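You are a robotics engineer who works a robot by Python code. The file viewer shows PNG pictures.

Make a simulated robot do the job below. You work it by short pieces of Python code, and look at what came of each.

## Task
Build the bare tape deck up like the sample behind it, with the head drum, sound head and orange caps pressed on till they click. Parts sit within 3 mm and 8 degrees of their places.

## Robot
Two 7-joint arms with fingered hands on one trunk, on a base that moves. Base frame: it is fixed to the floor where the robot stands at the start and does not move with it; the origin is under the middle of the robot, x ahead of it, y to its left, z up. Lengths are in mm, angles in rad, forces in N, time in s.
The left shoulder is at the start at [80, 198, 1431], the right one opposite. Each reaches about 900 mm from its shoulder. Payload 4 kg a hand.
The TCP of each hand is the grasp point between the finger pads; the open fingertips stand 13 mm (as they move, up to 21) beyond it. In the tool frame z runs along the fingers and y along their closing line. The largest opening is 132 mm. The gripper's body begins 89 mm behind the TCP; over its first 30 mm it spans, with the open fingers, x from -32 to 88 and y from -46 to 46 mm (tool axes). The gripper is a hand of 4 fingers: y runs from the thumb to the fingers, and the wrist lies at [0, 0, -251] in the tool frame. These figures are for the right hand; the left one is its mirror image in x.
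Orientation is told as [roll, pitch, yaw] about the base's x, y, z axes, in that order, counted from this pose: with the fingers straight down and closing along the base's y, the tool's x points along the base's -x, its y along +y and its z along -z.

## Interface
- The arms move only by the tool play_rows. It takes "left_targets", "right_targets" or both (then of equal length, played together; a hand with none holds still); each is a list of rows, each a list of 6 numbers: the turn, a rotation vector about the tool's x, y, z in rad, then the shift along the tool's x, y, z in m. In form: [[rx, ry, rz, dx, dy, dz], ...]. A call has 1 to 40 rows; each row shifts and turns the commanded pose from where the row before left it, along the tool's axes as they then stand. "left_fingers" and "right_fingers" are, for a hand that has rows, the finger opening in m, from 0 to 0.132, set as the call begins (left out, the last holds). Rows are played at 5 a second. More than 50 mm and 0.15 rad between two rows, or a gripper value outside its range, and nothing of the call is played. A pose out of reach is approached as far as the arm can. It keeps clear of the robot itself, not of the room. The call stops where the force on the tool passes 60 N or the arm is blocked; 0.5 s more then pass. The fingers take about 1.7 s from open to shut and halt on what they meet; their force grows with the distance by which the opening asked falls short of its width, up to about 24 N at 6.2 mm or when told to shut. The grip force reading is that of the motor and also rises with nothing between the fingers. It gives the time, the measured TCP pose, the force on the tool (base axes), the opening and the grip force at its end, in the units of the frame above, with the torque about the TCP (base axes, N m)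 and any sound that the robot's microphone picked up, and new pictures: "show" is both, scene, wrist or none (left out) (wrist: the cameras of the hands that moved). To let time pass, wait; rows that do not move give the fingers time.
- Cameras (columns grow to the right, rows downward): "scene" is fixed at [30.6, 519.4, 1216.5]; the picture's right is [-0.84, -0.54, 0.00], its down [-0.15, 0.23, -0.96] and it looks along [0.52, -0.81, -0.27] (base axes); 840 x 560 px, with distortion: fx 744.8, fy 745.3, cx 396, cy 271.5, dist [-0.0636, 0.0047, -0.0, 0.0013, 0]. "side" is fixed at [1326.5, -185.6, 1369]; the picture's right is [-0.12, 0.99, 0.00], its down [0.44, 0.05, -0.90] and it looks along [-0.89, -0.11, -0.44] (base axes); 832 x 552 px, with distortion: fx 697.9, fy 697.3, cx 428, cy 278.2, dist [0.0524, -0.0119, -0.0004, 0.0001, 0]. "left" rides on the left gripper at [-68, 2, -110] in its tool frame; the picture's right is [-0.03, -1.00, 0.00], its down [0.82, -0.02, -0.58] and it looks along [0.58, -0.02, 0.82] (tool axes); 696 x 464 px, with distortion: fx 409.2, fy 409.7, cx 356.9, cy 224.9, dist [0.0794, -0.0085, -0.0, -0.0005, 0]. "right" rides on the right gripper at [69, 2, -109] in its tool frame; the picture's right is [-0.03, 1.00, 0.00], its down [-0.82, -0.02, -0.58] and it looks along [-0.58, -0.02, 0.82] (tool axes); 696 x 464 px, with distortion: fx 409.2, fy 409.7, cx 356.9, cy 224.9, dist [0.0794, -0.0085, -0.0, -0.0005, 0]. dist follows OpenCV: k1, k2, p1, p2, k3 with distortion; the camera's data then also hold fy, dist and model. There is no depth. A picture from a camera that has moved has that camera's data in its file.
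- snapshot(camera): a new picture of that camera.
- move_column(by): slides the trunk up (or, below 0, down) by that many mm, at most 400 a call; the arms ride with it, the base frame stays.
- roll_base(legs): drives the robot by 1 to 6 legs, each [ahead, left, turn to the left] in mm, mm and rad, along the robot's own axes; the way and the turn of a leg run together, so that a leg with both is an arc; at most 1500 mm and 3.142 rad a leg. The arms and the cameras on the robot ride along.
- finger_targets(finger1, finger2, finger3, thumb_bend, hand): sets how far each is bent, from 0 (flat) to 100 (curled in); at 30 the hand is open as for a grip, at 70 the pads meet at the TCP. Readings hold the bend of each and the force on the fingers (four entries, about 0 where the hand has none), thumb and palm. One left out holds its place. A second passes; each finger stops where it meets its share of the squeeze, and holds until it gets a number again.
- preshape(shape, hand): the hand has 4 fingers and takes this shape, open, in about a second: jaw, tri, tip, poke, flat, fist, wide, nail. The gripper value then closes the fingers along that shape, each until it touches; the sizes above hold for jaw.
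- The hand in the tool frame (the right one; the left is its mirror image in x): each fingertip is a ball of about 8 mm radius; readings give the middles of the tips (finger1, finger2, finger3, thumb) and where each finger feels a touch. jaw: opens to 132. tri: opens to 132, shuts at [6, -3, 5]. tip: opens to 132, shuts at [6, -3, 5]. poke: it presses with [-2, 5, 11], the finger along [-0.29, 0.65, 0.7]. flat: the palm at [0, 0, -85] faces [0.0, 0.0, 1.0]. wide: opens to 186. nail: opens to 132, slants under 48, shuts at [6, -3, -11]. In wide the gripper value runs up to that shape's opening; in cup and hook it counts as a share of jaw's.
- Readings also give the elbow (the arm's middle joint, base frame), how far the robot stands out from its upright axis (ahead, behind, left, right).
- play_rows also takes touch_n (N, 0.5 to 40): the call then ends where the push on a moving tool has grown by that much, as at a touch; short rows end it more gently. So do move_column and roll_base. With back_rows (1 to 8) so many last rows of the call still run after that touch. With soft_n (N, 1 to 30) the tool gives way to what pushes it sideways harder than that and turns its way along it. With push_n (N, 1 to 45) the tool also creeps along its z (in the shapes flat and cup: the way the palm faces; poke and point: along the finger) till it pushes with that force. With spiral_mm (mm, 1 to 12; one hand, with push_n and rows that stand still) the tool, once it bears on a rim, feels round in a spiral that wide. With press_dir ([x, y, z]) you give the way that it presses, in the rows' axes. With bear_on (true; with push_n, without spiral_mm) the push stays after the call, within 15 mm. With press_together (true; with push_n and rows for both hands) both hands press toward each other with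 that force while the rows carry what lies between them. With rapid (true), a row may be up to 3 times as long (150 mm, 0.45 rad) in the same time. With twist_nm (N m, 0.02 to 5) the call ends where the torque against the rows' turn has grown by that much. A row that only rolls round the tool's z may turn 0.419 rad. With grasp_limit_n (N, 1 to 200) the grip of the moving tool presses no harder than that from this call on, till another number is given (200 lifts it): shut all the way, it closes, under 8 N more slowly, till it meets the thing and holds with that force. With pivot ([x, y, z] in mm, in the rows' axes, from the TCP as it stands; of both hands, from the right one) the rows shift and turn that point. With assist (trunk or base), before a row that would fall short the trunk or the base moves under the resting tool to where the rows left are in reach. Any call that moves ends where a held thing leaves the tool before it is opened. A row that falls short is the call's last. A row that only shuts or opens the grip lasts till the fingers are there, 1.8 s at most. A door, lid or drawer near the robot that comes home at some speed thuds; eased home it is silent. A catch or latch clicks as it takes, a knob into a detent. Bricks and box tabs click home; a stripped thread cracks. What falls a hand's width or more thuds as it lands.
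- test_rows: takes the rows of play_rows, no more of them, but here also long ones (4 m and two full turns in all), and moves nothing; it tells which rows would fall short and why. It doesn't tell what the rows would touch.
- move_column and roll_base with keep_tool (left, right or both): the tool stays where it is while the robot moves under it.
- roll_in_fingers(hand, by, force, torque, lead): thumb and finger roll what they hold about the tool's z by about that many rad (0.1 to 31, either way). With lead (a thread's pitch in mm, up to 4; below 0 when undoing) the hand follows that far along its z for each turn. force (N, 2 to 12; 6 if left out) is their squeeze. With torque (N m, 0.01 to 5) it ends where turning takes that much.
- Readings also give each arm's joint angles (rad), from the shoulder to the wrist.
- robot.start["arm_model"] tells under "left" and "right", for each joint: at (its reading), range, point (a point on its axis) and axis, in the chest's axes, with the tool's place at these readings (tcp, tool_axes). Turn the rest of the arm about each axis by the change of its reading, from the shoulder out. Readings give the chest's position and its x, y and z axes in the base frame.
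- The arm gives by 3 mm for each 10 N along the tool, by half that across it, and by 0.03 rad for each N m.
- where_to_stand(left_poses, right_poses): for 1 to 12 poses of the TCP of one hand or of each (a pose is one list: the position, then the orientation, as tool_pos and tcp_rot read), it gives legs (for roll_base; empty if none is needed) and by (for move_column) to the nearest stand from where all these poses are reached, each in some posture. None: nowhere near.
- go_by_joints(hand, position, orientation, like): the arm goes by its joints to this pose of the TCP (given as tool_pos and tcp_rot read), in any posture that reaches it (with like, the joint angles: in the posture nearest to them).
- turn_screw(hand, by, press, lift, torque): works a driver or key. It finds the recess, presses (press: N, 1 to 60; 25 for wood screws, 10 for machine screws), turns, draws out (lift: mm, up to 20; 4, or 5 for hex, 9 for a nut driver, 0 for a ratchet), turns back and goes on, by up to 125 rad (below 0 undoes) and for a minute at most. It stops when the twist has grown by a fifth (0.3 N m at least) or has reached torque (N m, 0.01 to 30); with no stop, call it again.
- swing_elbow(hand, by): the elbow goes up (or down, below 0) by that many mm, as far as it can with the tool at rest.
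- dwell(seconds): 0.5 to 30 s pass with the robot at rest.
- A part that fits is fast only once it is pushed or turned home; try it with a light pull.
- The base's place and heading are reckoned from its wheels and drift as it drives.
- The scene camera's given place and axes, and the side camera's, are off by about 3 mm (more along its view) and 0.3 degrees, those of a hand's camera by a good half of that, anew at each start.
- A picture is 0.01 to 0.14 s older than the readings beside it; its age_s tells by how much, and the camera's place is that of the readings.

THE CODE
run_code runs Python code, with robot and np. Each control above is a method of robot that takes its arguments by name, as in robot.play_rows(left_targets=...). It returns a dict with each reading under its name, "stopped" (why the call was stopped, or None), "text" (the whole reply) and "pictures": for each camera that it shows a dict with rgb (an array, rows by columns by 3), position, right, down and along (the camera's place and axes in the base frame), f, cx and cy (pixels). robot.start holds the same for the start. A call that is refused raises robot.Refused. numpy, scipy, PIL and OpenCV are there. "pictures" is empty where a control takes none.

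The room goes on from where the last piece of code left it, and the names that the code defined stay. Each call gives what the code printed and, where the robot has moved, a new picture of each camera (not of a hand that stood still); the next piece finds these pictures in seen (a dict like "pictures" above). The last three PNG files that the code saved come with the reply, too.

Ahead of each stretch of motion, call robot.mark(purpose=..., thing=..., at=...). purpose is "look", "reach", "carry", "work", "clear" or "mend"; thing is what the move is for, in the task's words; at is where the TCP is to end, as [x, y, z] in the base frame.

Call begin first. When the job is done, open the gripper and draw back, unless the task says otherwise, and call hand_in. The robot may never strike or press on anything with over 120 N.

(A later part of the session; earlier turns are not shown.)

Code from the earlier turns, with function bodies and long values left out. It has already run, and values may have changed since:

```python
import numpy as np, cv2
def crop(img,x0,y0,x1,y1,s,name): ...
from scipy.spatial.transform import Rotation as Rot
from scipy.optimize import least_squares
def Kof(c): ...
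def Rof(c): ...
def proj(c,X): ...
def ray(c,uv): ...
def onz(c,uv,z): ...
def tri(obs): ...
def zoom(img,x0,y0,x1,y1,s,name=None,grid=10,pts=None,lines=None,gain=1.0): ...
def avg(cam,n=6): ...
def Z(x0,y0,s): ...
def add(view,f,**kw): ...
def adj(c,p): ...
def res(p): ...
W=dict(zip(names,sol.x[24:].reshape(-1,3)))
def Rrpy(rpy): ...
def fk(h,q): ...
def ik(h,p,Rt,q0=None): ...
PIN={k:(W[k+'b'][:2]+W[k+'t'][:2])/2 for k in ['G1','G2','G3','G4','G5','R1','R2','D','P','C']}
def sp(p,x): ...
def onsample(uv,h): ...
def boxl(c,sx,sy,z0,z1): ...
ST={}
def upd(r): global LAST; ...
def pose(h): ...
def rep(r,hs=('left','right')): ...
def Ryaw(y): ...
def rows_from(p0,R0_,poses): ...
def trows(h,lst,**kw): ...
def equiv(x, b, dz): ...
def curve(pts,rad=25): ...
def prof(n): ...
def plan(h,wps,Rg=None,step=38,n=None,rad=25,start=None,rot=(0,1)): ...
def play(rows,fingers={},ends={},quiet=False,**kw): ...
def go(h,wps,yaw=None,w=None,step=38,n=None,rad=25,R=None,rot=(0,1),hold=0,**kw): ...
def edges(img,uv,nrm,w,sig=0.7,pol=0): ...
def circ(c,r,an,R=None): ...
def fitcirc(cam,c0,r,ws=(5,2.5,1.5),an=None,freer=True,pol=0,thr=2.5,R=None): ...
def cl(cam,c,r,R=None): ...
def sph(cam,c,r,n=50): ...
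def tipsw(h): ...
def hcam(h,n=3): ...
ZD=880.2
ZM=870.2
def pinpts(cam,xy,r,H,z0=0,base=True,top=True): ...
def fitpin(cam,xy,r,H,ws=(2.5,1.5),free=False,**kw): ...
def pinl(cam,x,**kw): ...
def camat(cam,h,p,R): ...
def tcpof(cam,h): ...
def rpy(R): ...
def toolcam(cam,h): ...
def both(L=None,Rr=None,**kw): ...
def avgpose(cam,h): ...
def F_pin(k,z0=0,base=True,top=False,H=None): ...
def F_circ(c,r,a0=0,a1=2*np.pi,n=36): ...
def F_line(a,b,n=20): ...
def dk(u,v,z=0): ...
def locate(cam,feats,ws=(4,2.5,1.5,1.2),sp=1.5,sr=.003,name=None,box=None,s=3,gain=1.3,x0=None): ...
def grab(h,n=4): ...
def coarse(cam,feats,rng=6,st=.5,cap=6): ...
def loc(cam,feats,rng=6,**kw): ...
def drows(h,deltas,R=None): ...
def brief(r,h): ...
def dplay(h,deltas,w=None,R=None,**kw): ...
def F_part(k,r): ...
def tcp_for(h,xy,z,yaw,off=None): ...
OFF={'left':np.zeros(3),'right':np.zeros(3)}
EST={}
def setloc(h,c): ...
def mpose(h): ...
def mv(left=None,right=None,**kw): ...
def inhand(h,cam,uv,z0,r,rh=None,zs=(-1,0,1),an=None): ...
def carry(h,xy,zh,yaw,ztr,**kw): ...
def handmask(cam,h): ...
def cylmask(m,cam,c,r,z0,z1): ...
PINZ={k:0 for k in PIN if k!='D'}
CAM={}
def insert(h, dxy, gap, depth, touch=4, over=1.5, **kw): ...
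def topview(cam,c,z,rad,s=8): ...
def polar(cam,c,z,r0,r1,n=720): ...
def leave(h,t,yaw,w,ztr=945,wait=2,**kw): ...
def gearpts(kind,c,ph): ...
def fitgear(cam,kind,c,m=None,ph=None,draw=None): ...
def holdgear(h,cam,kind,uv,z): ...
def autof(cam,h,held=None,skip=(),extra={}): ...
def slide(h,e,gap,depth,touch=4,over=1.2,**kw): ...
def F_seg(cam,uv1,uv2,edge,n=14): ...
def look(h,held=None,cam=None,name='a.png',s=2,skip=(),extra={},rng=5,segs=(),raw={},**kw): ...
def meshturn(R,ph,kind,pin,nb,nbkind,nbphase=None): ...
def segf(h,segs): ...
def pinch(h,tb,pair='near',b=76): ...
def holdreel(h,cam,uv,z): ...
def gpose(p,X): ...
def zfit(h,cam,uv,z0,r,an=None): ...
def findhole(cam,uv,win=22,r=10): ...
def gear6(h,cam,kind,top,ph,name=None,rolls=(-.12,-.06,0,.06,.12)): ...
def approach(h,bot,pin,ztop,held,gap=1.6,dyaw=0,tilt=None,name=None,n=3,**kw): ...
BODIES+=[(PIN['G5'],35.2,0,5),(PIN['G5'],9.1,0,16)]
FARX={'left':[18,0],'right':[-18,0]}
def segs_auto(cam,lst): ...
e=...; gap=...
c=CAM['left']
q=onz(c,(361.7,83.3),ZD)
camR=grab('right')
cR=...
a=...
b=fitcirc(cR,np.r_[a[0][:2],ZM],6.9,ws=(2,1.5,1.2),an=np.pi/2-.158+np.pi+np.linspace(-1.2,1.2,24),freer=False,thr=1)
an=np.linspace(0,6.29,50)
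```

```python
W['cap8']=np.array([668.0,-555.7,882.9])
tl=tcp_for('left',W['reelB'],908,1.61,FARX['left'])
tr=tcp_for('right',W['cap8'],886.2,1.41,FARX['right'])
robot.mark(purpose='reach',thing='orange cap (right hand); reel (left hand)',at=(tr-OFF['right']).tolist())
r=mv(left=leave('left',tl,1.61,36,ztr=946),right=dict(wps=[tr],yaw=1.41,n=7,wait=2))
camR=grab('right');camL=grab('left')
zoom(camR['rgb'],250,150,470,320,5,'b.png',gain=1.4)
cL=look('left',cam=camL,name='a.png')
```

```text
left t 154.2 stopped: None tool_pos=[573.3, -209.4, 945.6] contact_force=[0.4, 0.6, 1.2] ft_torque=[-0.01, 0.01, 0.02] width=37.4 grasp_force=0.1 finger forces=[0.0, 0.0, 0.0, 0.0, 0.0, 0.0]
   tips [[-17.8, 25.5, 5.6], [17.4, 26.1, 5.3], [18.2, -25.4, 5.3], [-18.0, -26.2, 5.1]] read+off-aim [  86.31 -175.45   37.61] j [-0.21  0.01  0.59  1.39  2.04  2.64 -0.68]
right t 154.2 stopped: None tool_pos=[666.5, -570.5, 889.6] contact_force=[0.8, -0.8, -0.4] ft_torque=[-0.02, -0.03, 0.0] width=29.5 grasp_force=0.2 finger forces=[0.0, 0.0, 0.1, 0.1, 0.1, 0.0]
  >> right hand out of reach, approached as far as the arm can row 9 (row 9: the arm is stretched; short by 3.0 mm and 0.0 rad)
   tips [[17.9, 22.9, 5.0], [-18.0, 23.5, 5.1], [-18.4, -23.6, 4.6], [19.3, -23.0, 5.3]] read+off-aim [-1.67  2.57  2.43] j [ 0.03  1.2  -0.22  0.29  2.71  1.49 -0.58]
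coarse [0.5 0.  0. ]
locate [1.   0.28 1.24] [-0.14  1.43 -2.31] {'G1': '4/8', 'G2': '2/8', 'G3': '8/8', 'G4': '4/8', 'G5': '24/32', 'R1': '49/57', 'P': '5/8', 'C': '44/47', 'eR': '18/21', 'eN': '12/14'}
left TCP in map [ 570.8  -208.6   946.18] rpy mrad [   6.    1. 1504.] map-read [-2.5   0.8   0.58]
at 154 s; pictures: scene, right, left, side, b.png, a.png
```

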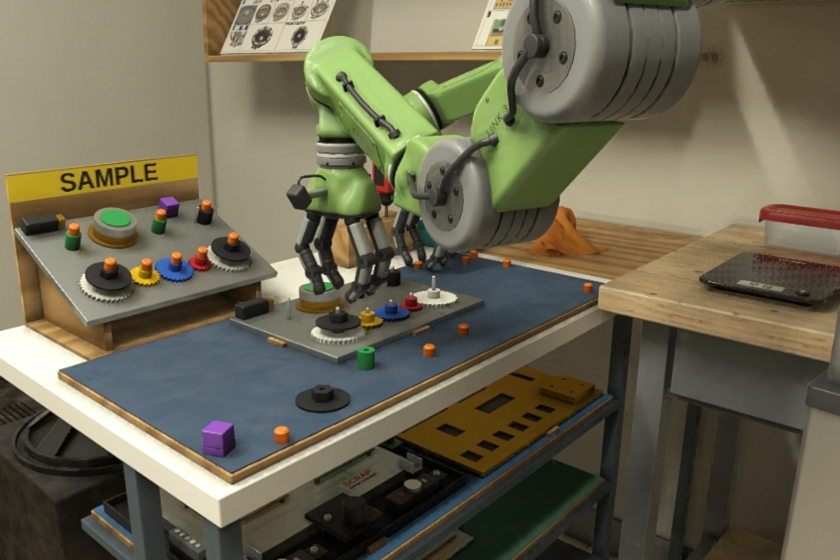

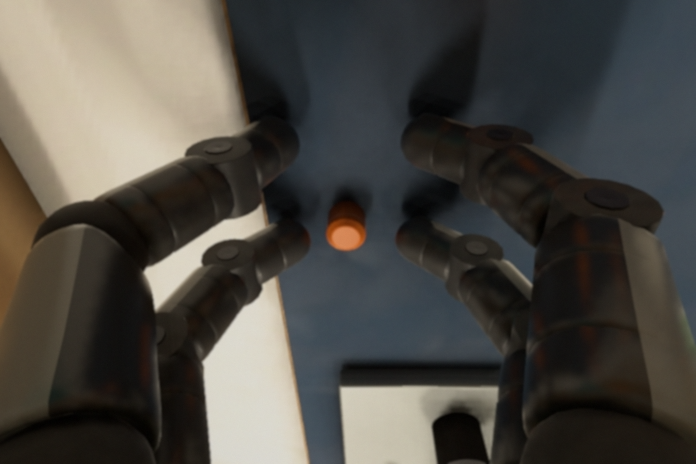

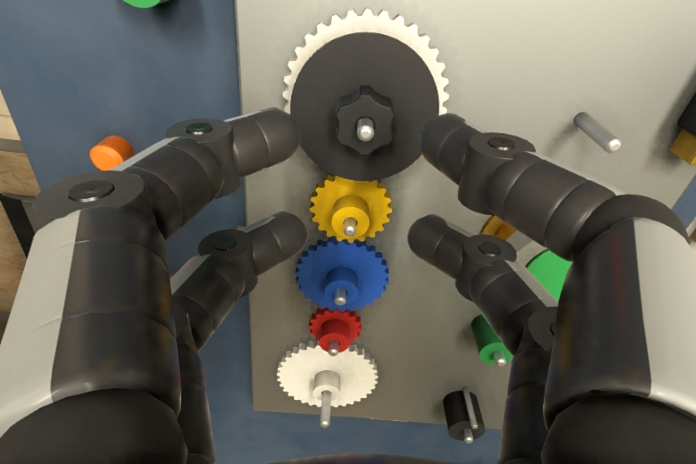

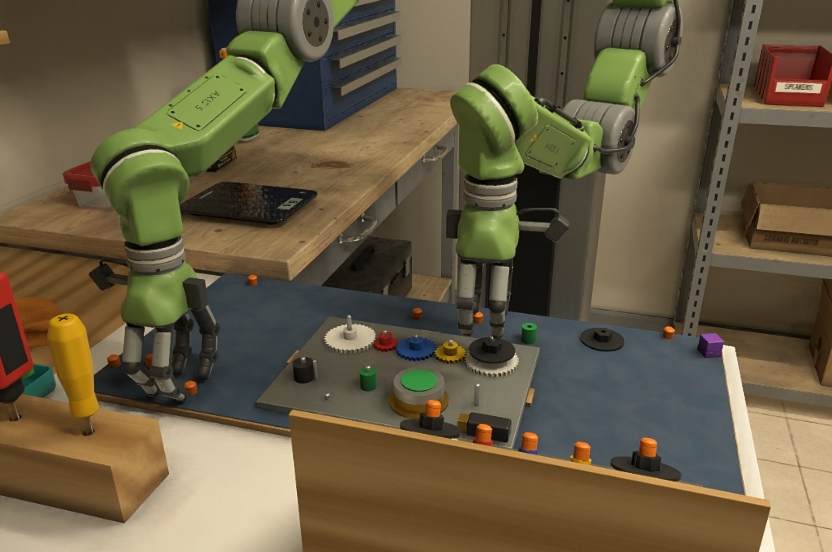

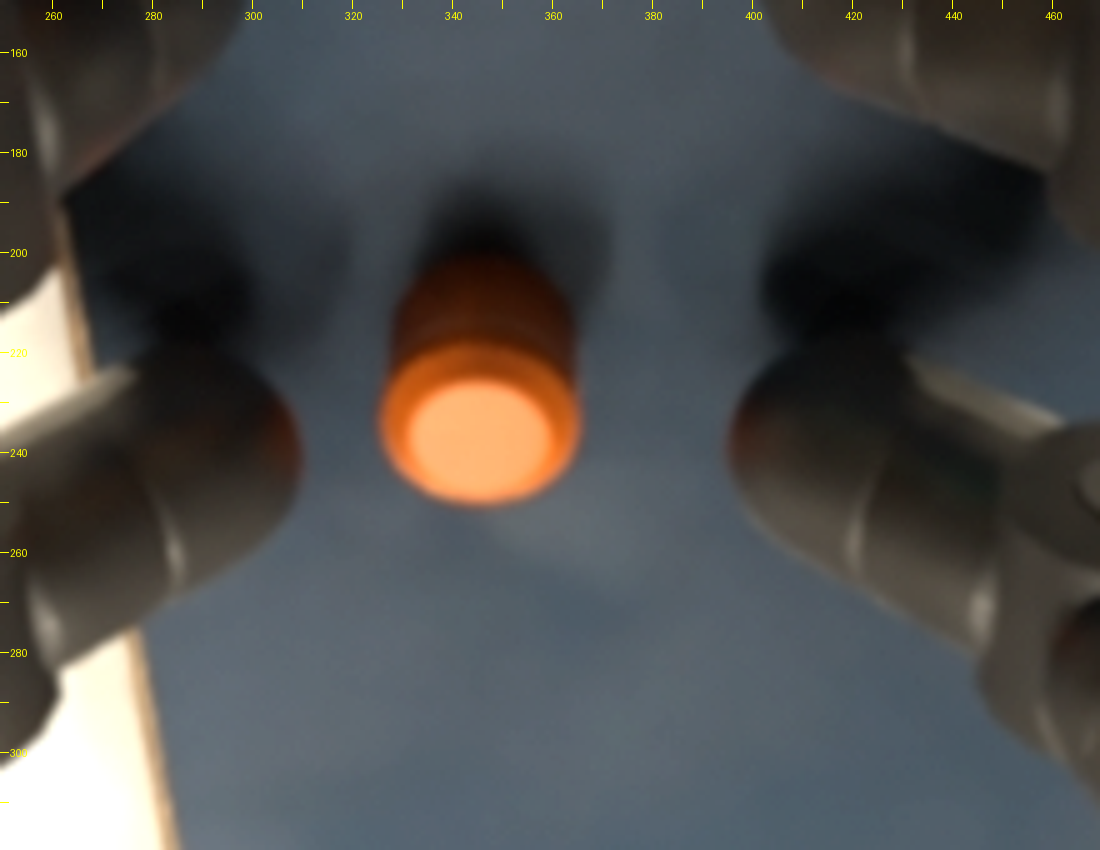

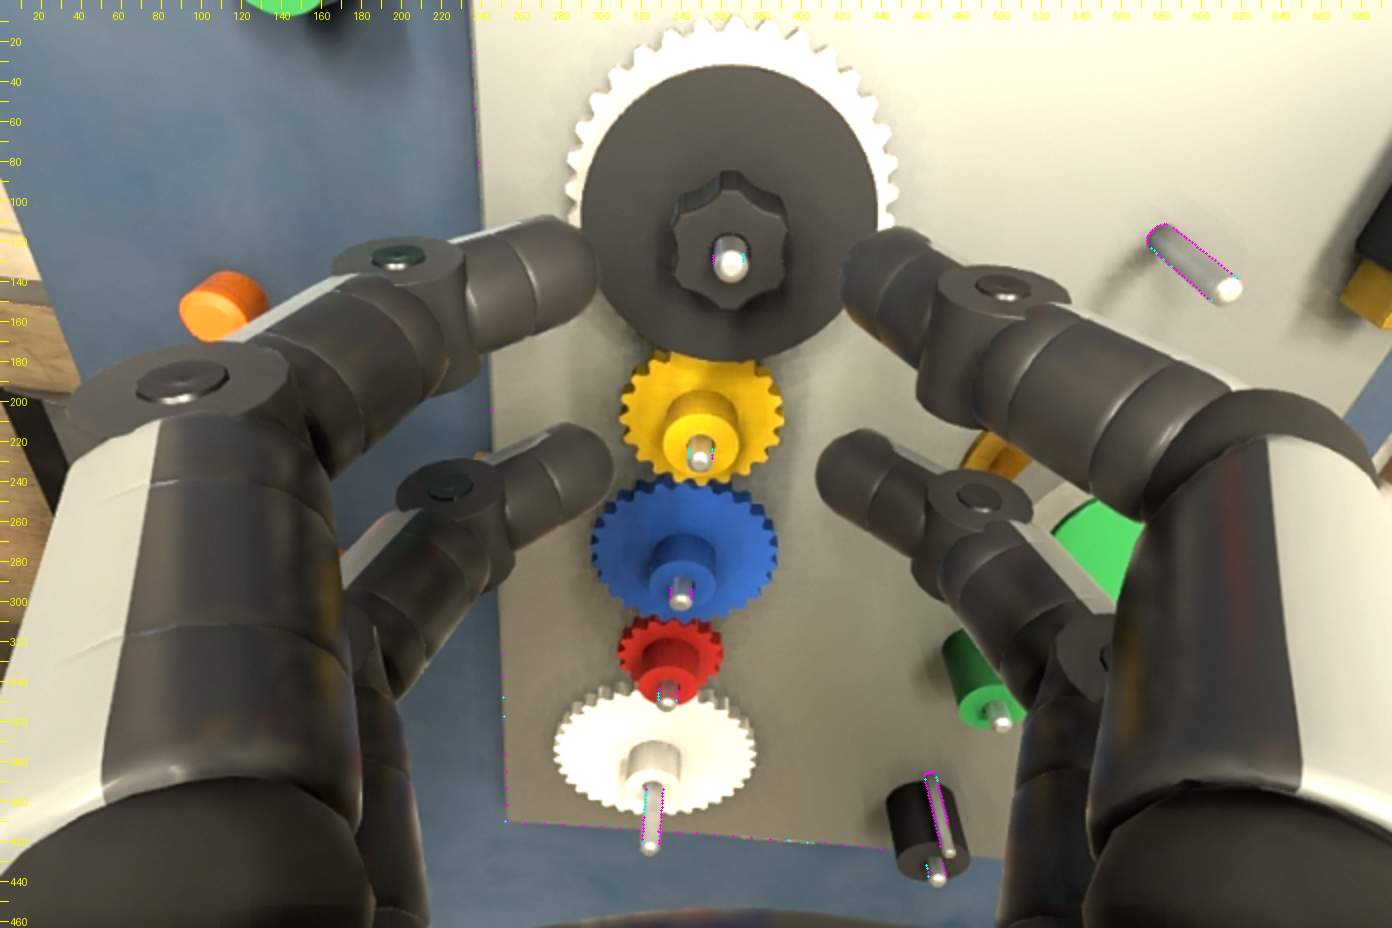

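```python
print([k for k in ST.keys()]);print(ST.get('chest'),ST.get('chest_position'))
am=robot.start['arm_model'];print(am['left'])
def P6(h,xy,z,yaw,far=True):
    t=tcp_for(h,xy,z,yaw,FARX[h] if far else None)-OFF[h];return [*map(float,t),0.,0.,float(yaw)]
Lp=[P6('left',W['reelB'],889,1.61),P6('left',PIN['G5'],915,1.41),P6('left',W['greenB'],891,1.41),P6('left',PIN['R1'],900,1.41),P6('left',(499.5,83.5),892,.26),P6('left',PIN['S'],900,-.158),P6('left',W['cap3'],886,1.41),P6('left',W['cap2'],886,1.41)]
Rp=[P6('right',W['cap8'],886,1.41),P6('right',W['cap6'],886,1.41),P6('right',W['cap7'],886,1.41),P6('right',W['cap5'],886,1.41),P6('right',W['cap4'],886,2.5),P6('right',W['cap1'],886,1.41),P6('right',PIN['R2'],915,1.41),P6('right',PIN['G2'],912,1.41)]
print(robot.where_to_stand(left_poses=Lp,right_poses=Rp)['text'])
```

```text
['stopped', 'time_s', 'left_tool_pos', 'left_tcp_rot', 'left_contact_force', 'left_ft_torque', 'left_width', 'left_grasp_force', 'left_shape', 'left_bend', 'left_finger forces', 'left_fingertips', 'left_joint angles', 'left_elbow', 'right_tool_pos', 'right_tcp_rot', 'right_contact_force', 'right_ft_torque', 'right_width', 'right_grasp_force', 'right_shape', 'right_bend', 'right_finger forces', 'right_fingertips', 'right_joint angles', 'right_elbow', 'trunk travel left (down, up)', 'robot x, y, heading', 'stands out', 'chest position', 'chest axes', 'arm_model', 'cut short', "left joints allow a turn about the tool's z of", 'left_mean force', 'left_touch', 'right_mean force', "right joints allow a turn about the tool's z of", 'stopped in row 12 (left hand)', 'stopped in row 3 (right hand)', 'right_touch', 'heard', 'stopped in row 9 (right hand)', 'right hand out of reach, approached as far as the arm can', 'stopped in row 13 (left hand)', 'stopped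 in row 14 (right hand)', 'stopped in row 5 (right hand)']
None None
{'at': [-0.49707, 0.86376, -0.26215, 1.2034, 2.32164, 2.26771, -1.89351], 'range': [[-1.8675, 1.8675], [-1.15192, 2.16421], [-0.45379, 1.65806], [0.03491, 2.56563], [-2.86234, 2.86234], [-2.86234, 2.86234], [-3.00197, 3.00197]], 'point': [[77.1, 199.2, 100.1], [77.3, 199.1, 0.1], [189.7, 138.1, -108.7], [299.6, 78.5, -226.5], [390.4, 29.2, -238.7], [567.7, -67.0, -190.1], [567.9, -67.1, -260.1]], 'axis': [[-0.0019, 0.0011, 1.0], [-0.4768, -0.879, 0.0], [-0.4768, -0.879, 0.0], [-0.4768, -0.879, 0.0], [-0.8546, 0.4635, -0.2341], [-0.2761, 0.8218, 0.4984], [-0.0028, 0.0012, 1.0]], 'slides': [False, False, False, False, False, False, False], 'tcp': [568.5, -67.3, -441.5], 'tool_axes': [[-1.0, 0.0, -0.0028], [0.0, 1.0, -0.0012], [0.0028, -0.0012, -1.0]]}
legs: [[225.0, 75.0, 0.0]]
by: 0.0
at 154 s; pictures: scene, side
```

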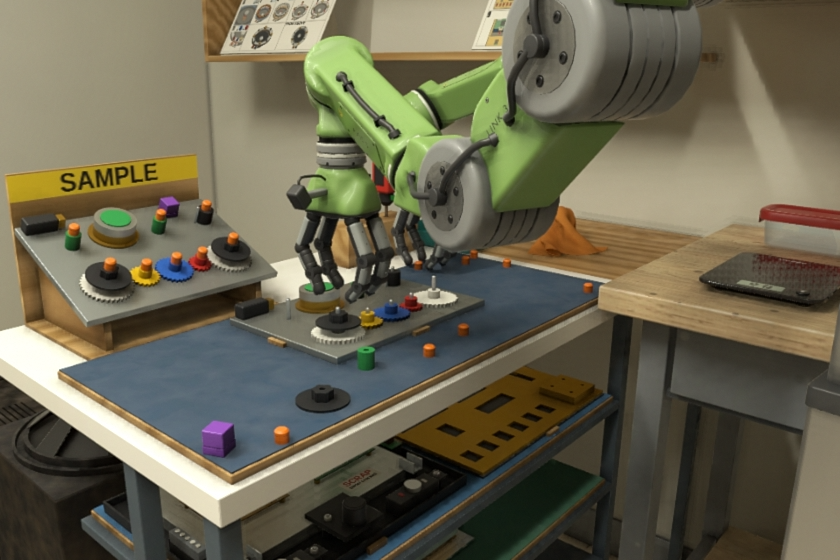

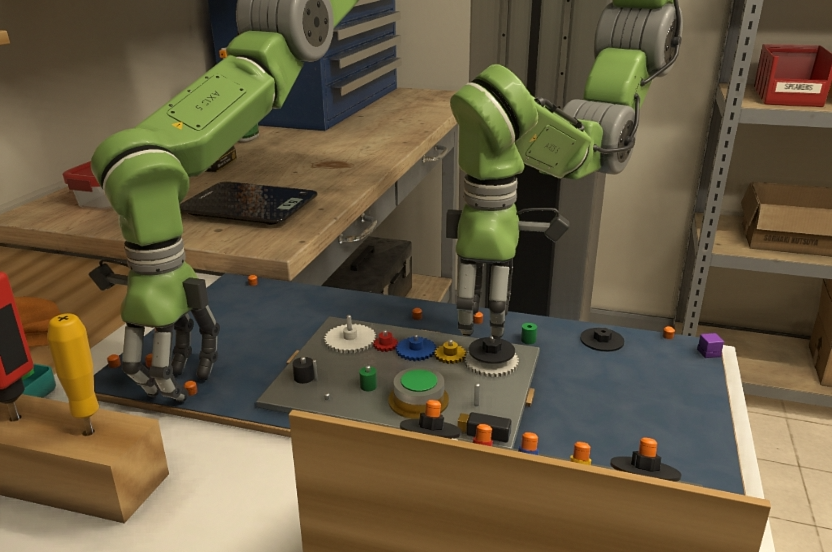

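```python
print(ST['chest position'],ST['chest axes'],ST['trunk travel left (down, up)'],ST['stands out'])
def fk(h,q,dz=0,pts=False):
    m=robot.start['arm_model'][h];Rm=np.eye(3);t=np.zeros(3);P=[]
    for i in range(7):
        a=np.array(m['axis'][i]);a/=np.linalg.norm(a);p=np.array(m['point'][i]);P.append(Rm@p+t)
        Ri=Rot.from_rotvec(a*(q[i]-m['at'][i])).as_matrix()
        t=t+Rm@(p-Ri@p);Rm=Rm@Ri
    Ca=np.array(ST['chest axes']).T;cp=np.array(ST['chest position'])+[0,0,dz]
    tcp=Ca@(Rm@np.array(m['tcp'])+t)+cp;Rt=Ca@Rm@np.array(m['tool_axes']).T
    return (tcp,Rt,[Ca@x+cp for x in P]) if pts else (tcp,Rt)
for h in('left','right'):
    p,R=fk(h,ST[h+'_joint angles']);print(h,p-pose(h)[0],Rot.from_matrix(R.T@pose(h)[1]).as_rotvec())
def ik(h,p,R,q0=None,dz=0,mg=.03):
    m=robot.start['arm_model'][h];rg=np.array(m['range']);q0=np.array(ST[h+'_joint angles'] if q0 is None else q0)
    q0=np.clip(q0,rg[:,0]+mg+1e-3,rg[:,1]-mg-1e-3)
    def f(q):
        a,B=fk(h,q,dz);return np.r_[a-p,Rot.from_matrix(B.T@R).as_rotvec()*300,(q-q0)*.3]
    s=least_squares(f,q0,bounds=(rg[:,0]+mg,rg[:,1]-mg));return s.x,np.linalg.norm(s.fun[:6])
for dz in(0,-40,-70,-100):
    print('dz',dz)
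    for h,L in(('left',Lp),('right',Rp)):
        for x in L:
            q,e=ik(h,np.array(x[:3]),Ryaw(x[5]),dz=dz);print('  ',h,np.round(x[:3]),x[5],'err %.1f'%e,q.round(2))
```

```text
[74.1, -180.9, 1393.9] [[0.962, -0.273, -0.0031], [0.273, 0.962, 0.0002], [0.0029, -0.001, 1.0]] [-802.0, 38.0] [747.0, 275.0, 278.0, 308.0]
left [-0.99  1.63  1.5 ] [-0. -0.  0.]
right [-0.84  1.44  0.89] [-0. -0.  0.]
dz 0
   left [486. -34. 888.] 1.61 err 0.0 [ 0.19 -0.42  0.52  1.8   2.21  2.43 -0.81]
   left [ 548. -373.  914.] 1.41 err 0.0 [-0.53  0.38  0.3   1.12  2.32  2.27 -0.17]
   left [ 503. -134.  890.] 1.41 err 0.0 [-0.11 -0.29  0.51  1.68  2.2   2.44 -0.71]
   left [ 672. -195.  899.] 1.41 err 0.0 [-0.1   0.39  0.3   1.06  2.38  2.18 -0.55]
   left [519.  87. 891.] 0.26 err 0.0 [ 0.58 -0.41  0.78  1.47  2.28  2.33 -2.47]
   left [ 696. -390.  899.] -0.158 err 16.7 [-0.38  1.19 -0.21  0.33  2.7   1.52 -1.52]
   left [469.  55. 885.] 1.41 err 0.0 [ 0.52 -0.49  0.58  1.78  2.24  2.38 -1.3 ]
   left [ 459. -207.  885.] 1.41 err 0.0 [-0.38 -0.27  0.46  1.7   2.21  2.43 -0.44]
   right [ 668. -573.  887.] 1.41 err 5.3 [ 0.03  1.17 -0.21  0.33  2.7   1.51 -0.59]
   right [ 623. -696.  887.] 1.41 err 11.3 [ 0.25  1.17 -0.21  0.33  2.71  1.5  -0.8 ]
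   right [ 616. -649.  887.] 1.41 err 0.0 [ 0.18  1.42 -0.4   0.06  2.79  1.28 -0.66]
   right [ 546. -671.  887.] 1.41 err 35.4 [ 0.28  1.42 -0.42  0.06  2.77  1.33 -0.77]
   right [ 394. -595.  887.] 2.5 err 151.7 [ 0.32  1.31 -0.42  0.06  2.7   1.51 -1.97]
   right [ 453. -329.  887.] 1.41 err 150.9 [-0.45  1.31 -0.42  0.06  2.7   1.51 -0.11]
   right [ 646. -361.  916.] 1.41 err 29.4 [-0.33  1.47 -0.42  0.06  2.75  1.39 -0.18]
   right [ 565. -270.  913.] 1.41 err 76.2 [-0.53  1.44 -0.42  0.06  2.72  1.47 -0.01]
dz -40
   left [486. -34. 888.] 1.61 err 0.0 [ 0.19 -0.49  0.7   1.78  2.05  2.64 -0.97]
   left [ 548. -373.  914.] 1.41 err 0.0 [-0.53  0.37  0.37  1.17  2.18  2.46 -0.31]
   left [ 503. -134.  890.] 1.41 err 0.0 [-0.11 -0.35  0.69  1.66  2.03  2.65 -0.88]
   left [ 672. -195.  899.] 1.41 err 0.0 [-0.1   0.37  0.38  1.11  2.26  2.36 -0.67]
   left [519.  87. 891.] 0.26 err 0.0 [ 0.58 -0.5   1.    1.4   2.19  2.45 -2.56]
   left [ 696. -390.  899.] -0.158 err 6.0 [-0.38  1.25 -0.21  0.33  2.65  1.62 -1.56]
   left [469.  55. 885.] 1.41 err 0.0 [ 0.52 -0.57  0.77  1.76  2.11  2.56 -1.43]
   left [ 459. -207.  885.] 1.41 err 0.0 [-0.38 -0.32  0.61  1.71  2.03  2.66 -0.62]
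   right [ 668. -573.  887.] 1.41 err 0.0 [ 0.03  0.98  0.04  0.46  2.59  1.78 -0.7 ]
   right [ 623. -696.  887.] 1.41 err 0.0 [ 0.25  1.25 -0.21  0.27  2.68  1.57 -0.83]
   right [ 616. -649.  887.] 1.41 err 10.9 [ 0.18  1.5  -0.42  0.06  2.75  1.38 -0.69]
   right [ 546. -671.  887.] 1.41 err 47.8 [ 0.28  1.48 -0.42  0.06  2.73  1.45 -0.81]
   right [ 394. -595.  887.] 2.5 err 166.8 [ 0.32  1.38 -0.42  0.06  2.65  1.65 -2.02]
   right [ 453. -329.  887.] 1.41 err 166.0 [-0.45  1.38 -0.42  0.06  2.65  1.64 -0.16]
   right [ 646. -361.  916.] 1.41 err 40.0 [-0.33  1.54 -0.42  0.06  2.71  1.5  -0.22]
   right [ 565. -270.  913.] 1.41 err 87.8 [-0.53  1.51 -0.42  0.06  2.67  1.59 -0.06]
dz -70
   left [486. -34. 888.] 1.61 err 0.0 [ 0.19 -0.59  0.93  1.69  1.95  2.74 -1.06]
   left [ 548. -373.  914.] 1.41 err 0.0 [-0.53  0.36  0.45  1.17  2.06  2.61 -0.43]
   left [ 503. -134.  890.] 1.41 err 0.0 [-0.11 -0.44  0.91  1.57  1.94  2.76 -0.97]
   left [ 672. -195.  899.] 1.41 err 0.0 [-0.1   0.36  0.45  1.12  2.16  2.5  -0.77]
   left [519.  87. 891.] 0.26 err 0.0 [ 0.58 -0.58  1.2   1.32  2.14  2.52 -2.61]
   left [ 696. -390.  899.] -0.158 err 0.0 [-0.38  1.22 -0.14  0.39  2.59  1.77 -1.62]
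   left [469.  55. 885.] 1.41 err 0.0 [ 0.52 -0.67  0.99  1.68  2.03  2.65 -1.51]
   left [ 459. -207.  885.] 1.41 err 0.0 [-0.38 -0.41  0.82  1.62  1.91  2.79 -0.74]
   right [ 668. -573.  887.] 1.41 err 0.0 [ 0.03  0.89  0.19  0.49  2.52  1.92 -0.77]
   right [ 623. -696.  887.] 1.41 err 0.0 [ 0.25  1.05  0.26  0.06  2.65  1.65 -0.86]
   right [ 616. -649.  887.] 1.41 err 0.0 [ 0.18  0.71  0.36  0.58  2.46  2.03 -0.98]
   right [ 546. -671.  887.] 1.41 err 55.7 [ 0.28  1.53 -0.42  0.06  2.69  1.53 -0.85]
   right [ 394. -595.  887.] 2.5 err 176.8 [ 0.32  1.43 -0.42  0.06  2.6   1.75 -2.07]
   right [ 453. -329.  887.] 1.41 err 176.0 [-0.45  1.44 -0.42  0.06  2.6   1.75 -0.21]
   right [ 646. -361.  916.] 1.41 err 46.7 [-0.33  1.59 -0.42  0.06  2.67  1.58 -0.25]
   right [ 565. -270.  913.] 1.41 err 95.2 [-0.53  1.56 -0.42  0.06  2.63  1.68 -0.1 ]
dz -100
   left [486. -34. 888.] 1.61 err 0.0 [ 0.19 -0.71  1.18  1.59  1.9   2.8  -1.12]
   left [ 548. -373.  914.] 1.41 err 0.0 [-0.53  0.34  0.58  1.12  1.94  2.76 -0.56]
   left [ 503. -134.  890.] 1.41 err 0.0 [-0.12 -0.55  1.16  1.45  1.88  2.82 -1.03]
   left [ 672. -195.  899.] 1.41 err 0.0 [-0.1   0.34  0.56  1.08  2.05  2.63 -0.88]
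   left [519.  87. 891.] 0.26 err 0.0 [ 0.58 -0.66  1.39  1.23  2.1   2.57 -2.65]
   left [ 696. -390.  899.] -0.158 err 0.0 [-0.38  1.1   0.01  0.5   2.5   1.97 -1.72]
   left [469.  55. 885.] 1.41 err 0.0 [ 0.52 -0.79  1.21  1.59  1.98  2.72 -1.57]
   left [ 459. -207.  885.] 1.41 err 0.0 [-0.38 -0.53  1.1   1.48  1.87  2.83 -0.78]
   right [ 668. -573.  887.] 1.41 err 0.0 [ 0.03  0.84  0.36  0.43  2.48  2.   -0.81]
   right [ 623. -696.  887.] 1.41 err 0.0 [ 0.25  0.97  0.43  0.06  2.6   1.77 -0.91]
   right [ 616. -649.  887.] 1.41 err 0.0 [ 0.18  0.67  0.54  0.48  2.43  2.09 -1.01]
   right [ 546. -671.  887.] 1.41 err 62.5 [ 0.28  1.58 -0.42  0.06  2.66  1.62 -0.88]
   right [ 394. -595.  887.] 2.5 err 185.6 [ 0.32  1.49 -0.42  0.06  2.56  1.85 -2.12]
   right [ 453. -329.  887.] 1.41 err 184.8 [-0.45  1.49 -0.42  0.06  2.56  1.85 -0.25]
   right [ 646. -361.  916.] 1.41 err 52.3 [-0.33  1.64 -0.42  0.06  2.64  1.66 -0.29]
   right [ 565. -270.  913.] 1.41 err 101.4 [-0.53  1.61 -0.42  0.06  2.6   1.77 -0.14]
at 154 s; pictures: none, as the robot has not moved
```

```python
robot.mark(purpose='reach',thing='orange cap',at=(tr-OFF['right']).tolist())
r=upd(robot.move_column(by=-70,keep_tool='both',touch_n=12));brief(r,'left');brief(r,'right');print(ST['chest position'],ST['left_joint angles'],ST['right_joint angles'])
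EST.clear()
camR=grab('right')
cR=look('right',cam=camR,name='a.png',segs=[((346,386),(490,386),'R'),((341,392),(345,455),'F')],skip=('R2','C'))
def capfit(cam,uv,z=882.9,show=None):
    a=fitcirc(cam,onz(cam,uv,z),4.77,ws=(3,1.5,1.2));b=fitcirc(cam,a[0]+[0,0,-1.3]*np.array(1 if z>500 else -1),6.96,ws=(2,1.5,1.2))
    print('top',a[0].round(2),round(a[1],2),a[2],'shoulder',b[0].round(2),round(b[1],2),b[2]);return a[0]
def orange(cam,uv,win=30):
    f=cam['rgb'].astype(float);u,v=np.round(uv).astype(int);u0,v0=max(u-win,0),max(v-win,0);w=f[v0:v+win,u0:u+win]
    s=cv2.GaussianBlur(np.where(w[...,0]>1.2*w[...,2]+20,w[...,1]+w[...,2],0),(0,0),1.)
    m=s>.85*s.max();yy,xx=np.nonzero(m);return np.array([xx.mean()+u0,yy.mean()+v0])
uv=orange(camR,(345,236));print(uv);c8=capfit(cR,uv);p,R=EST['right'];print('in tool',R.T@(c8-p))
```

```text
t 157.7 stopped: None tool_pos=[573.1, -209.8, 945.7] contact_force=[0.3, 0.1, 0.0] ft_torque=[-0.01, 0.01, -0.01] width=37.4 grasp_force=0.1 finger forces=[0.0, 0.1, 0.1, 0.1, 0.0, 0.0]
t 157.7 stopped: None tool_pos=[664.9, -570.3, 890.3] contact_force=[0.1, 0.3, 0.2] ft_torque=[0.0, -0.01, 0.01] width=29.5 grasp_force=0.1 finger forces=[0.1, 0.0, 0.1, 0.0, 0.1, 0.0]
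  >> right hand out of reach, approached as far as the arm can row 1
[74.5, -181.3, 1373.6] [-0.211, 0.021, 0.607, 1.415, 1.902, 2.803, -0.815] [0.026, 1.381, -0.255, 0.017, 2.766, 1.335, -0.524]
coarse [-1. -2.  0.]
locate [-1.14 -0.56 -1.2 ] [-0.28  0.47 -0.54] {'eR': '8/9', 'eF': '6/6', 's0R': '11/14', 's1F': '14/14'}
right TCP in map [ 662.42 -570.68  888.33] rpy mrad [  -8.    2. 1415.] map-read [-2.48 -0.38 -1.97]
[342.95 238.36]
top [ 668.53 -554.51  882.9 ] 5.19 42 shoulder [ 668.27 -555.04  881.6 ] 6.9 72
in tool [-16.94  -3.49   5.42]
at 158 s; pictures: scene, side, a.png
```

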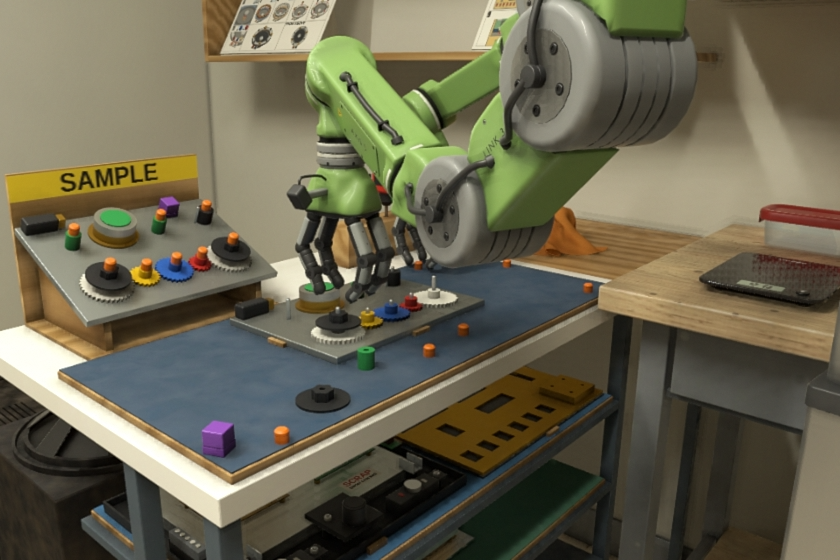

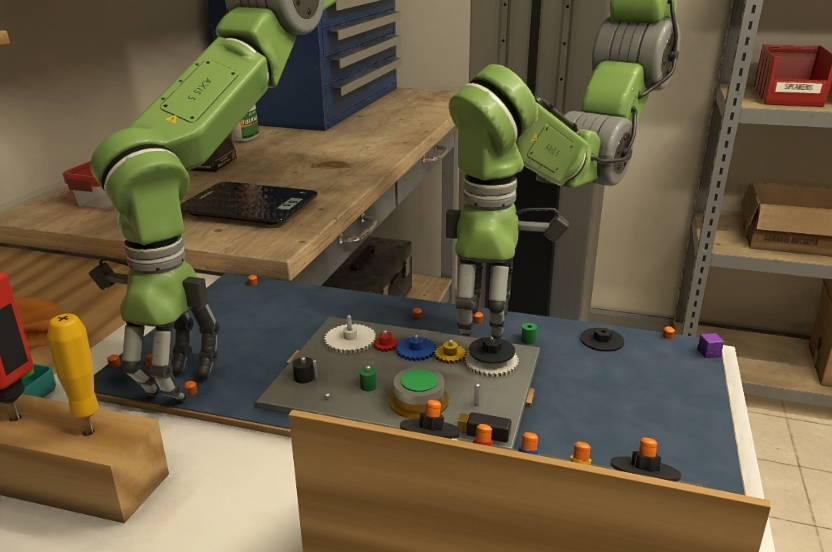

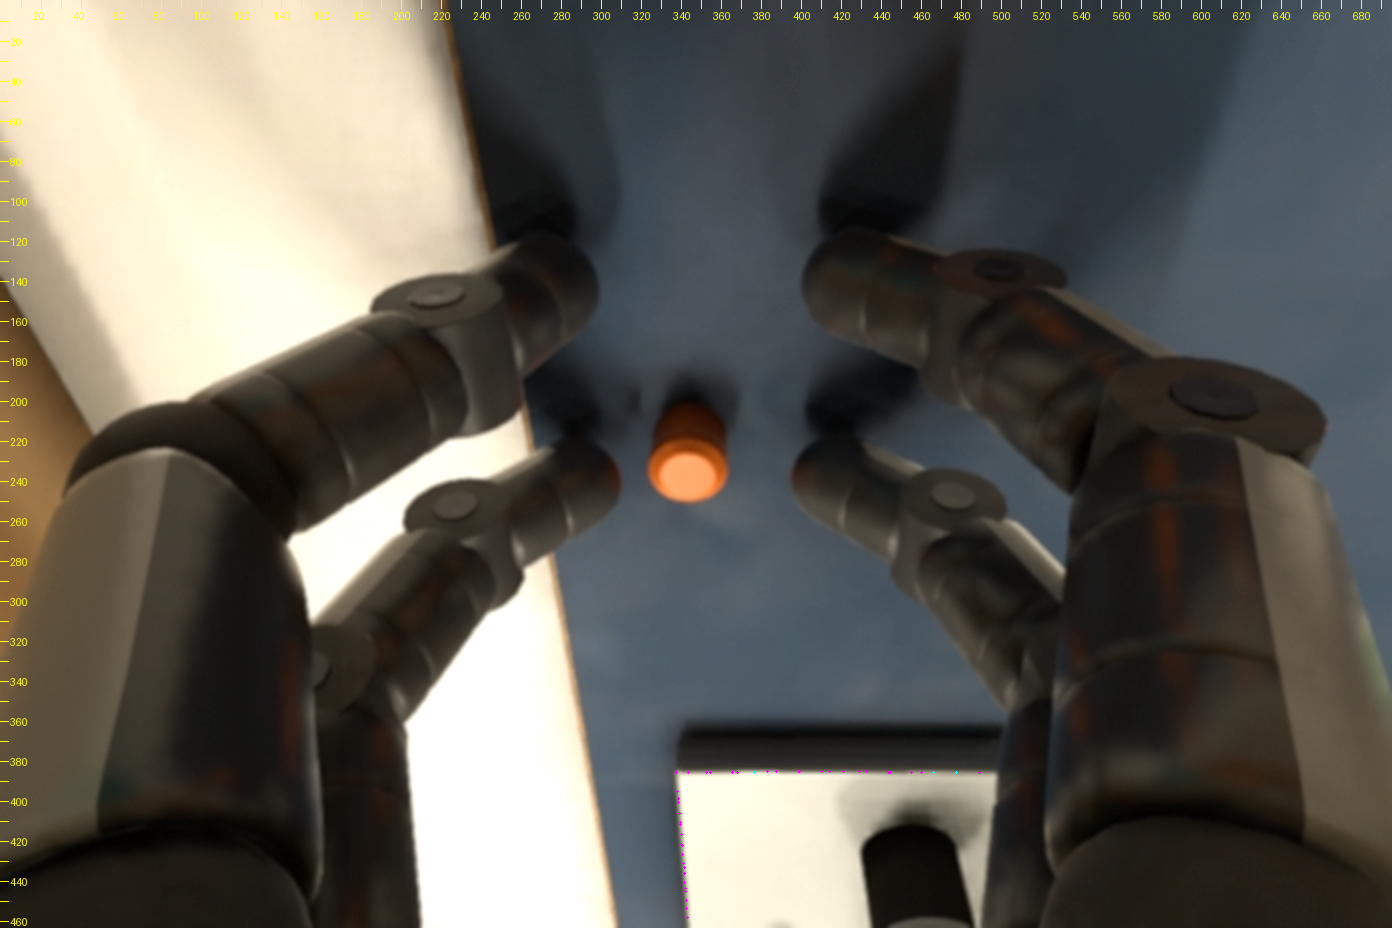

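```python
print(LAST['text'][:900]);print(ST['trunk travel left (down, up)'],ST['right_elbow'])
p=pose('right')[0]
trows('right',[[668,-573,887.5,1.41]])
trows('right',[[*p[:2],910,1.41],[640,-520,940,1.41],[553,-356,940,1.41],[553,-356,912,1.41]])
q,e=ik('right',np.array([668,-573,887.5]),Ryaw(1.41),q0=[0.03,.9,0,.6,2.6,1.8,-.7]);print(q,e)
print(fk('right',ST['right_joint angles'],pts=True)[2],fk('right',q,pts=True)[2])
```

```text
time_s: 157.7
left_tool_pos: [573.1, -209.8, 945.7]
left_tcp_rot: [0.006, 0.001, 1.506]
left_contact_force: [0.3, 0.1, 0.0]
left_ft_torque: [-0.01, 0.01, -0.01]
left_width: 37.4
left_grasp_force: 0.1
left_shape: tip
left_bend: [59.0, 59.0, 59.0, 59.0]
left_finger forces: [0.0, 0.1, 0.1, 0.1, 0.0, 0.0]
left_fingertips: [[-17.8, 25.5, 5.6], [17.4, 26.1, 5.3], [18.2, -25.4, 5.3], [-18.0, -26.2, 5.1]]
left_joint angles: [-0.211, 0.021, 0.607, 1.415, 1.902, 2.803, -0.815]
left_elbow: [316.5, -73.1, 1090.9]
right_tool_pos: [664.9, -570.3, 890.3]
right_tcp_rot: [-0.008, 0.003, 1.416]
right_contact_force: [0.1, 0.3, 0.2]
right_ft_torque: [0.0, -0.01, 0.01]
right_width: 29.5
right_grasp_force: 0.1
right_shape: tip
right_bend: [61.0, 61.0, 61.0, 61.0]
right_finger forces: [0.1, 0.0, 0.1, 0.0, 0.1, 0.0]
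right_fingertips: [[17.9, 22.9, 5.0], [-18.0, 23.5, 5.1], [-18.4, -23.6, 4.6], [19.3, -23.0, 5.3
[-784.0, 56.0] [410.7, -490.7, 1302.7]
every row is in reach
right fingertips at the last pose, as now bent (base frame): [[643.0, -588.0, 882.0], [649.0, -552.0, 882.0], [694.0, -560.0, 882.0], [688.0, -596.0, 882.0]]
right hand would fall short: row 2, 3, 4 (row 2: joint 3, 4 at its end (1 is at the shoulder); short by 58.0 mm and 0.0 rad; another posture of the arm reaches the last pose; with assist the robot looks for a place from which the rows are in reach)
right fingertips at the last pose, as now bent (base frame): [[528.0, -371.0, 906.0], [534.0, -335.0, 906.0], [579.0, -343.0, 906.0], [573.0, -379.0, 906.0]]
[ 0.03  1.09 -0.13  0.42  2.64  1.66 -0.65] 0.002046119367793647
[array([  95.47, -390.93, 1473.79]), array([  95.33, -390.96, 1373.79]), array([ 252.73, -440.16, 1341.82]), array([ 412.19, -490.  , 1301.92]), array([ 482.61, -511.98, 1228.49]), array([ 662.66, -568.33, 1142.17]), array([ 663.35, -568.62, 1072.17])] [array([  95.47, -390.93, 1473.79]), array([  95.33, -390.96, 1373.79]), array([ 237.3 , -436.14, 1296.2 ]), array([ 388.47, -484.22, 1230.31]), array([ 473.63, -511.24, 1176.91]), array([ 667.97, -573.06, 1138.8 ]), array([ 667.99, -573.08, 1068.8 ])]
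at 158 s; pictures: scene, side
```

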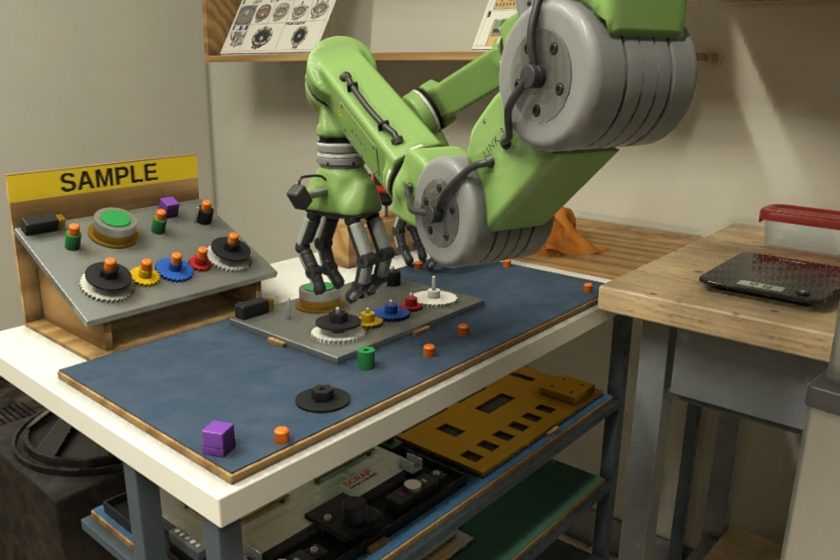

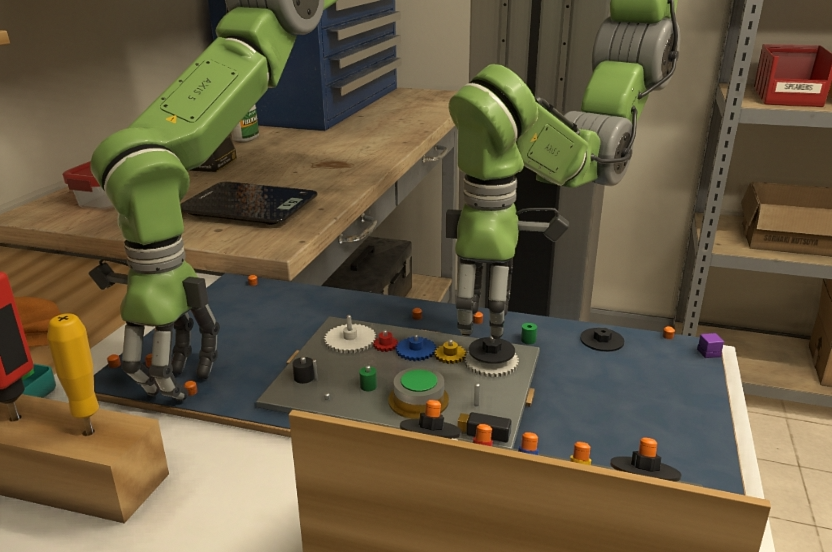

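```python
def loop(h,p,R,dz=0):
    out=[]
    for j2 in np.arange(1.45,.85,-.05):
        for s3 in(-.45,.2):
            q0=np.array([.03,j2,s3,.33-(s3+.21),2.7,1.5,-.6])
            def f(x):
                q=q0.copy();q[[0,2,3,4,5,6]]=x;a,B=fk(h,q,dz);return np.r_[a-p,Rot.from_matrix(B.T@R).as_rotvec()*300]
            s=least_squares(f,q0[[0,2,3,4,5,6]])
            if np.linalg.norm(s.fun)<.1:
                q=q0.copy();q[[0,2,3,4,5,6]]=s.x;out.append([j2,q[2],q[3],fk(h,q,dz,True)[2][3][2]])
    return np.array(out).round(2)
pf,Rf=fk('right',ST['right_joint angles'])
print(loop('right',pf,Rf));print(loop('right',pf+[3.2,-1.8,-2.2],Ryaw(1.41)))
```

```text
[[   1.45   -0.67    0.52 1258.8 ]
 [   1.45   -0.42    0.14 1296.85]
 [   1.4    -0.67    0.62 1244.25]
 [   1.4    -0.3     0.04 1301.33]
 [   1.35   -0.64    0.67 1233.36]
 [   1.35   -0.19   -0.01 1302.08]
 [   1.3    -0.59    0.71 1224.49]
 [   1.3    -0.1    -0.05 1300.77]
 [   1.25   -0.54    0.73 1217.14]
 [   1.25   -0.02   -0.07 1297.93]
 [   1.2    -0.47    0.74 1211.15]
 [   1.2     0.05   -0.08 1293.77]
 [   1.15   -0.4     0.73 1206.51]
 [   1.15    0.11   -0.07 1288.33]
 [   1.1    -0.32    0.71 1203.33]
 [   1.1     0.17   -0.05 1281.55]
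 [   1.05   -0.23    0.67 1201.91]
 [   1.05    0.21   -0.01 1273.18]
 [   1.     -0.12    0.61 1202.88]
 [   1.      0.24    0.04 1262.61]
 [   0.95    0.01    0.52 1208.23]
 [   0.95    0.25    0.14 1247.91]]
[[   1.35   -0.41    0.33 1266.18]
 [   1.35   -0.41    0.33 1266.18]
 [   1.3    -0.45    0.49 1245.21]
 [   1.3    -0.24    0.17 1277.  ]
 [   1.25   -0.41    0.53 1235.71]
 [   1.25   -0.15    0.13 1276.37]
 [   1.2    -0.35    0.54 1229.3 ]
 [   1.2    -0.07    0.12 1272.68]
 [   1.15   -0.27    0.53 1225.51]
 [   1.15   -0.02    0.13 1266.46]
 [   1.1    -0.17    0.48 1225.05]
 [   1.1     0.02    0.18 1257.02]
 [   1.05   -0.01    0.33 1236.19]
 [   1.05   -0.01    0.33 1236.19]]
at 158 s; pictures: none, as the robot has not moved
```

```python
OFF['right']=np.array([-2.6,-0.9,-0.4]);EST.clear()
p,R=mpose('right');tc=toolcam(camR,'right');ct=capfit(tc,(343,238),p[2]-882.9);cm=p+R@ct;print(cm)
tr=tcp_for('right',cm,886.6,1.41,FARX['right']);print(tr-p)
robot.mark(purpose='reach',thing='orange cap (right hand); reel (left hand)',at=(tr-OFF['right']).tolist())
pl=mpose('left')[0];d=(tl-pl)*[1,1,0];d/=np.linalg.norm(d)
r=mv(left=dict(wps=[np.r_[(tl-d*50)[:2],944],tl],yaw=1.61),right=dict(wps=[tr],yaw=1.41,n=4))
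print(ST['right_elbow'],ST['chest position'])
```

```text
top [-18.13  -3.64   7.  ] 5.28 42 shoulder [-17.55  -3.4    8.3 ] 6.99 72
[ 668.74 -553.87  882.87]
[ 3.56 -0.44 -3.3 ]
left t 160.2 stopped: None tool_pos=[488.6, -35.9, 909.0] contact_force=[1.0, 0.3, 0.9] ft_torque=[-0.01, 0.02, 0.02] width=37.4 grasp_force=0.1 finger forces=[0.0, 0.0, 0.0, 0.1, 0.1, 0.0]
   tips [[-17.8, 25.5, 5.6], [17.4, 26.1, 5.3], [18.2, -25.4, 5.3], [-18.0, -26.2, 5.1]] read+off-aim [ 2.44 -1.49  1.58] j [ 0.2  -0.61  0.9   1.63  2.16  2.49 -0.86]
right t 160.2 stopped: None tool_pos=[669.2, -570.7, 886.1] contact_force=[0.1, 0.3, -0.6] ft_torque=[0.0, 0.0, -0.01] width=29.5 grasp_force=0.0 finger forces=[0.0, 0.1, 0.1, 0.0, 0.0, 0.0]
   tips [[17.9, 22.9, 5.0], [-18.0, 23.5, 5.1], [-18.4, -23.6, 4.6], [19.3, -23.0, 5.3]] read+off-aim [ 0.74  0.04 -0.9 ] j [ 0.03  1.24 -0.19  0.2   2.72  1.48 -0.56]
[400.8, -486.7, 1269.1] [73.1, -180.2, 1375.5]
at 160 s; pictures: scene, right, left, side
```

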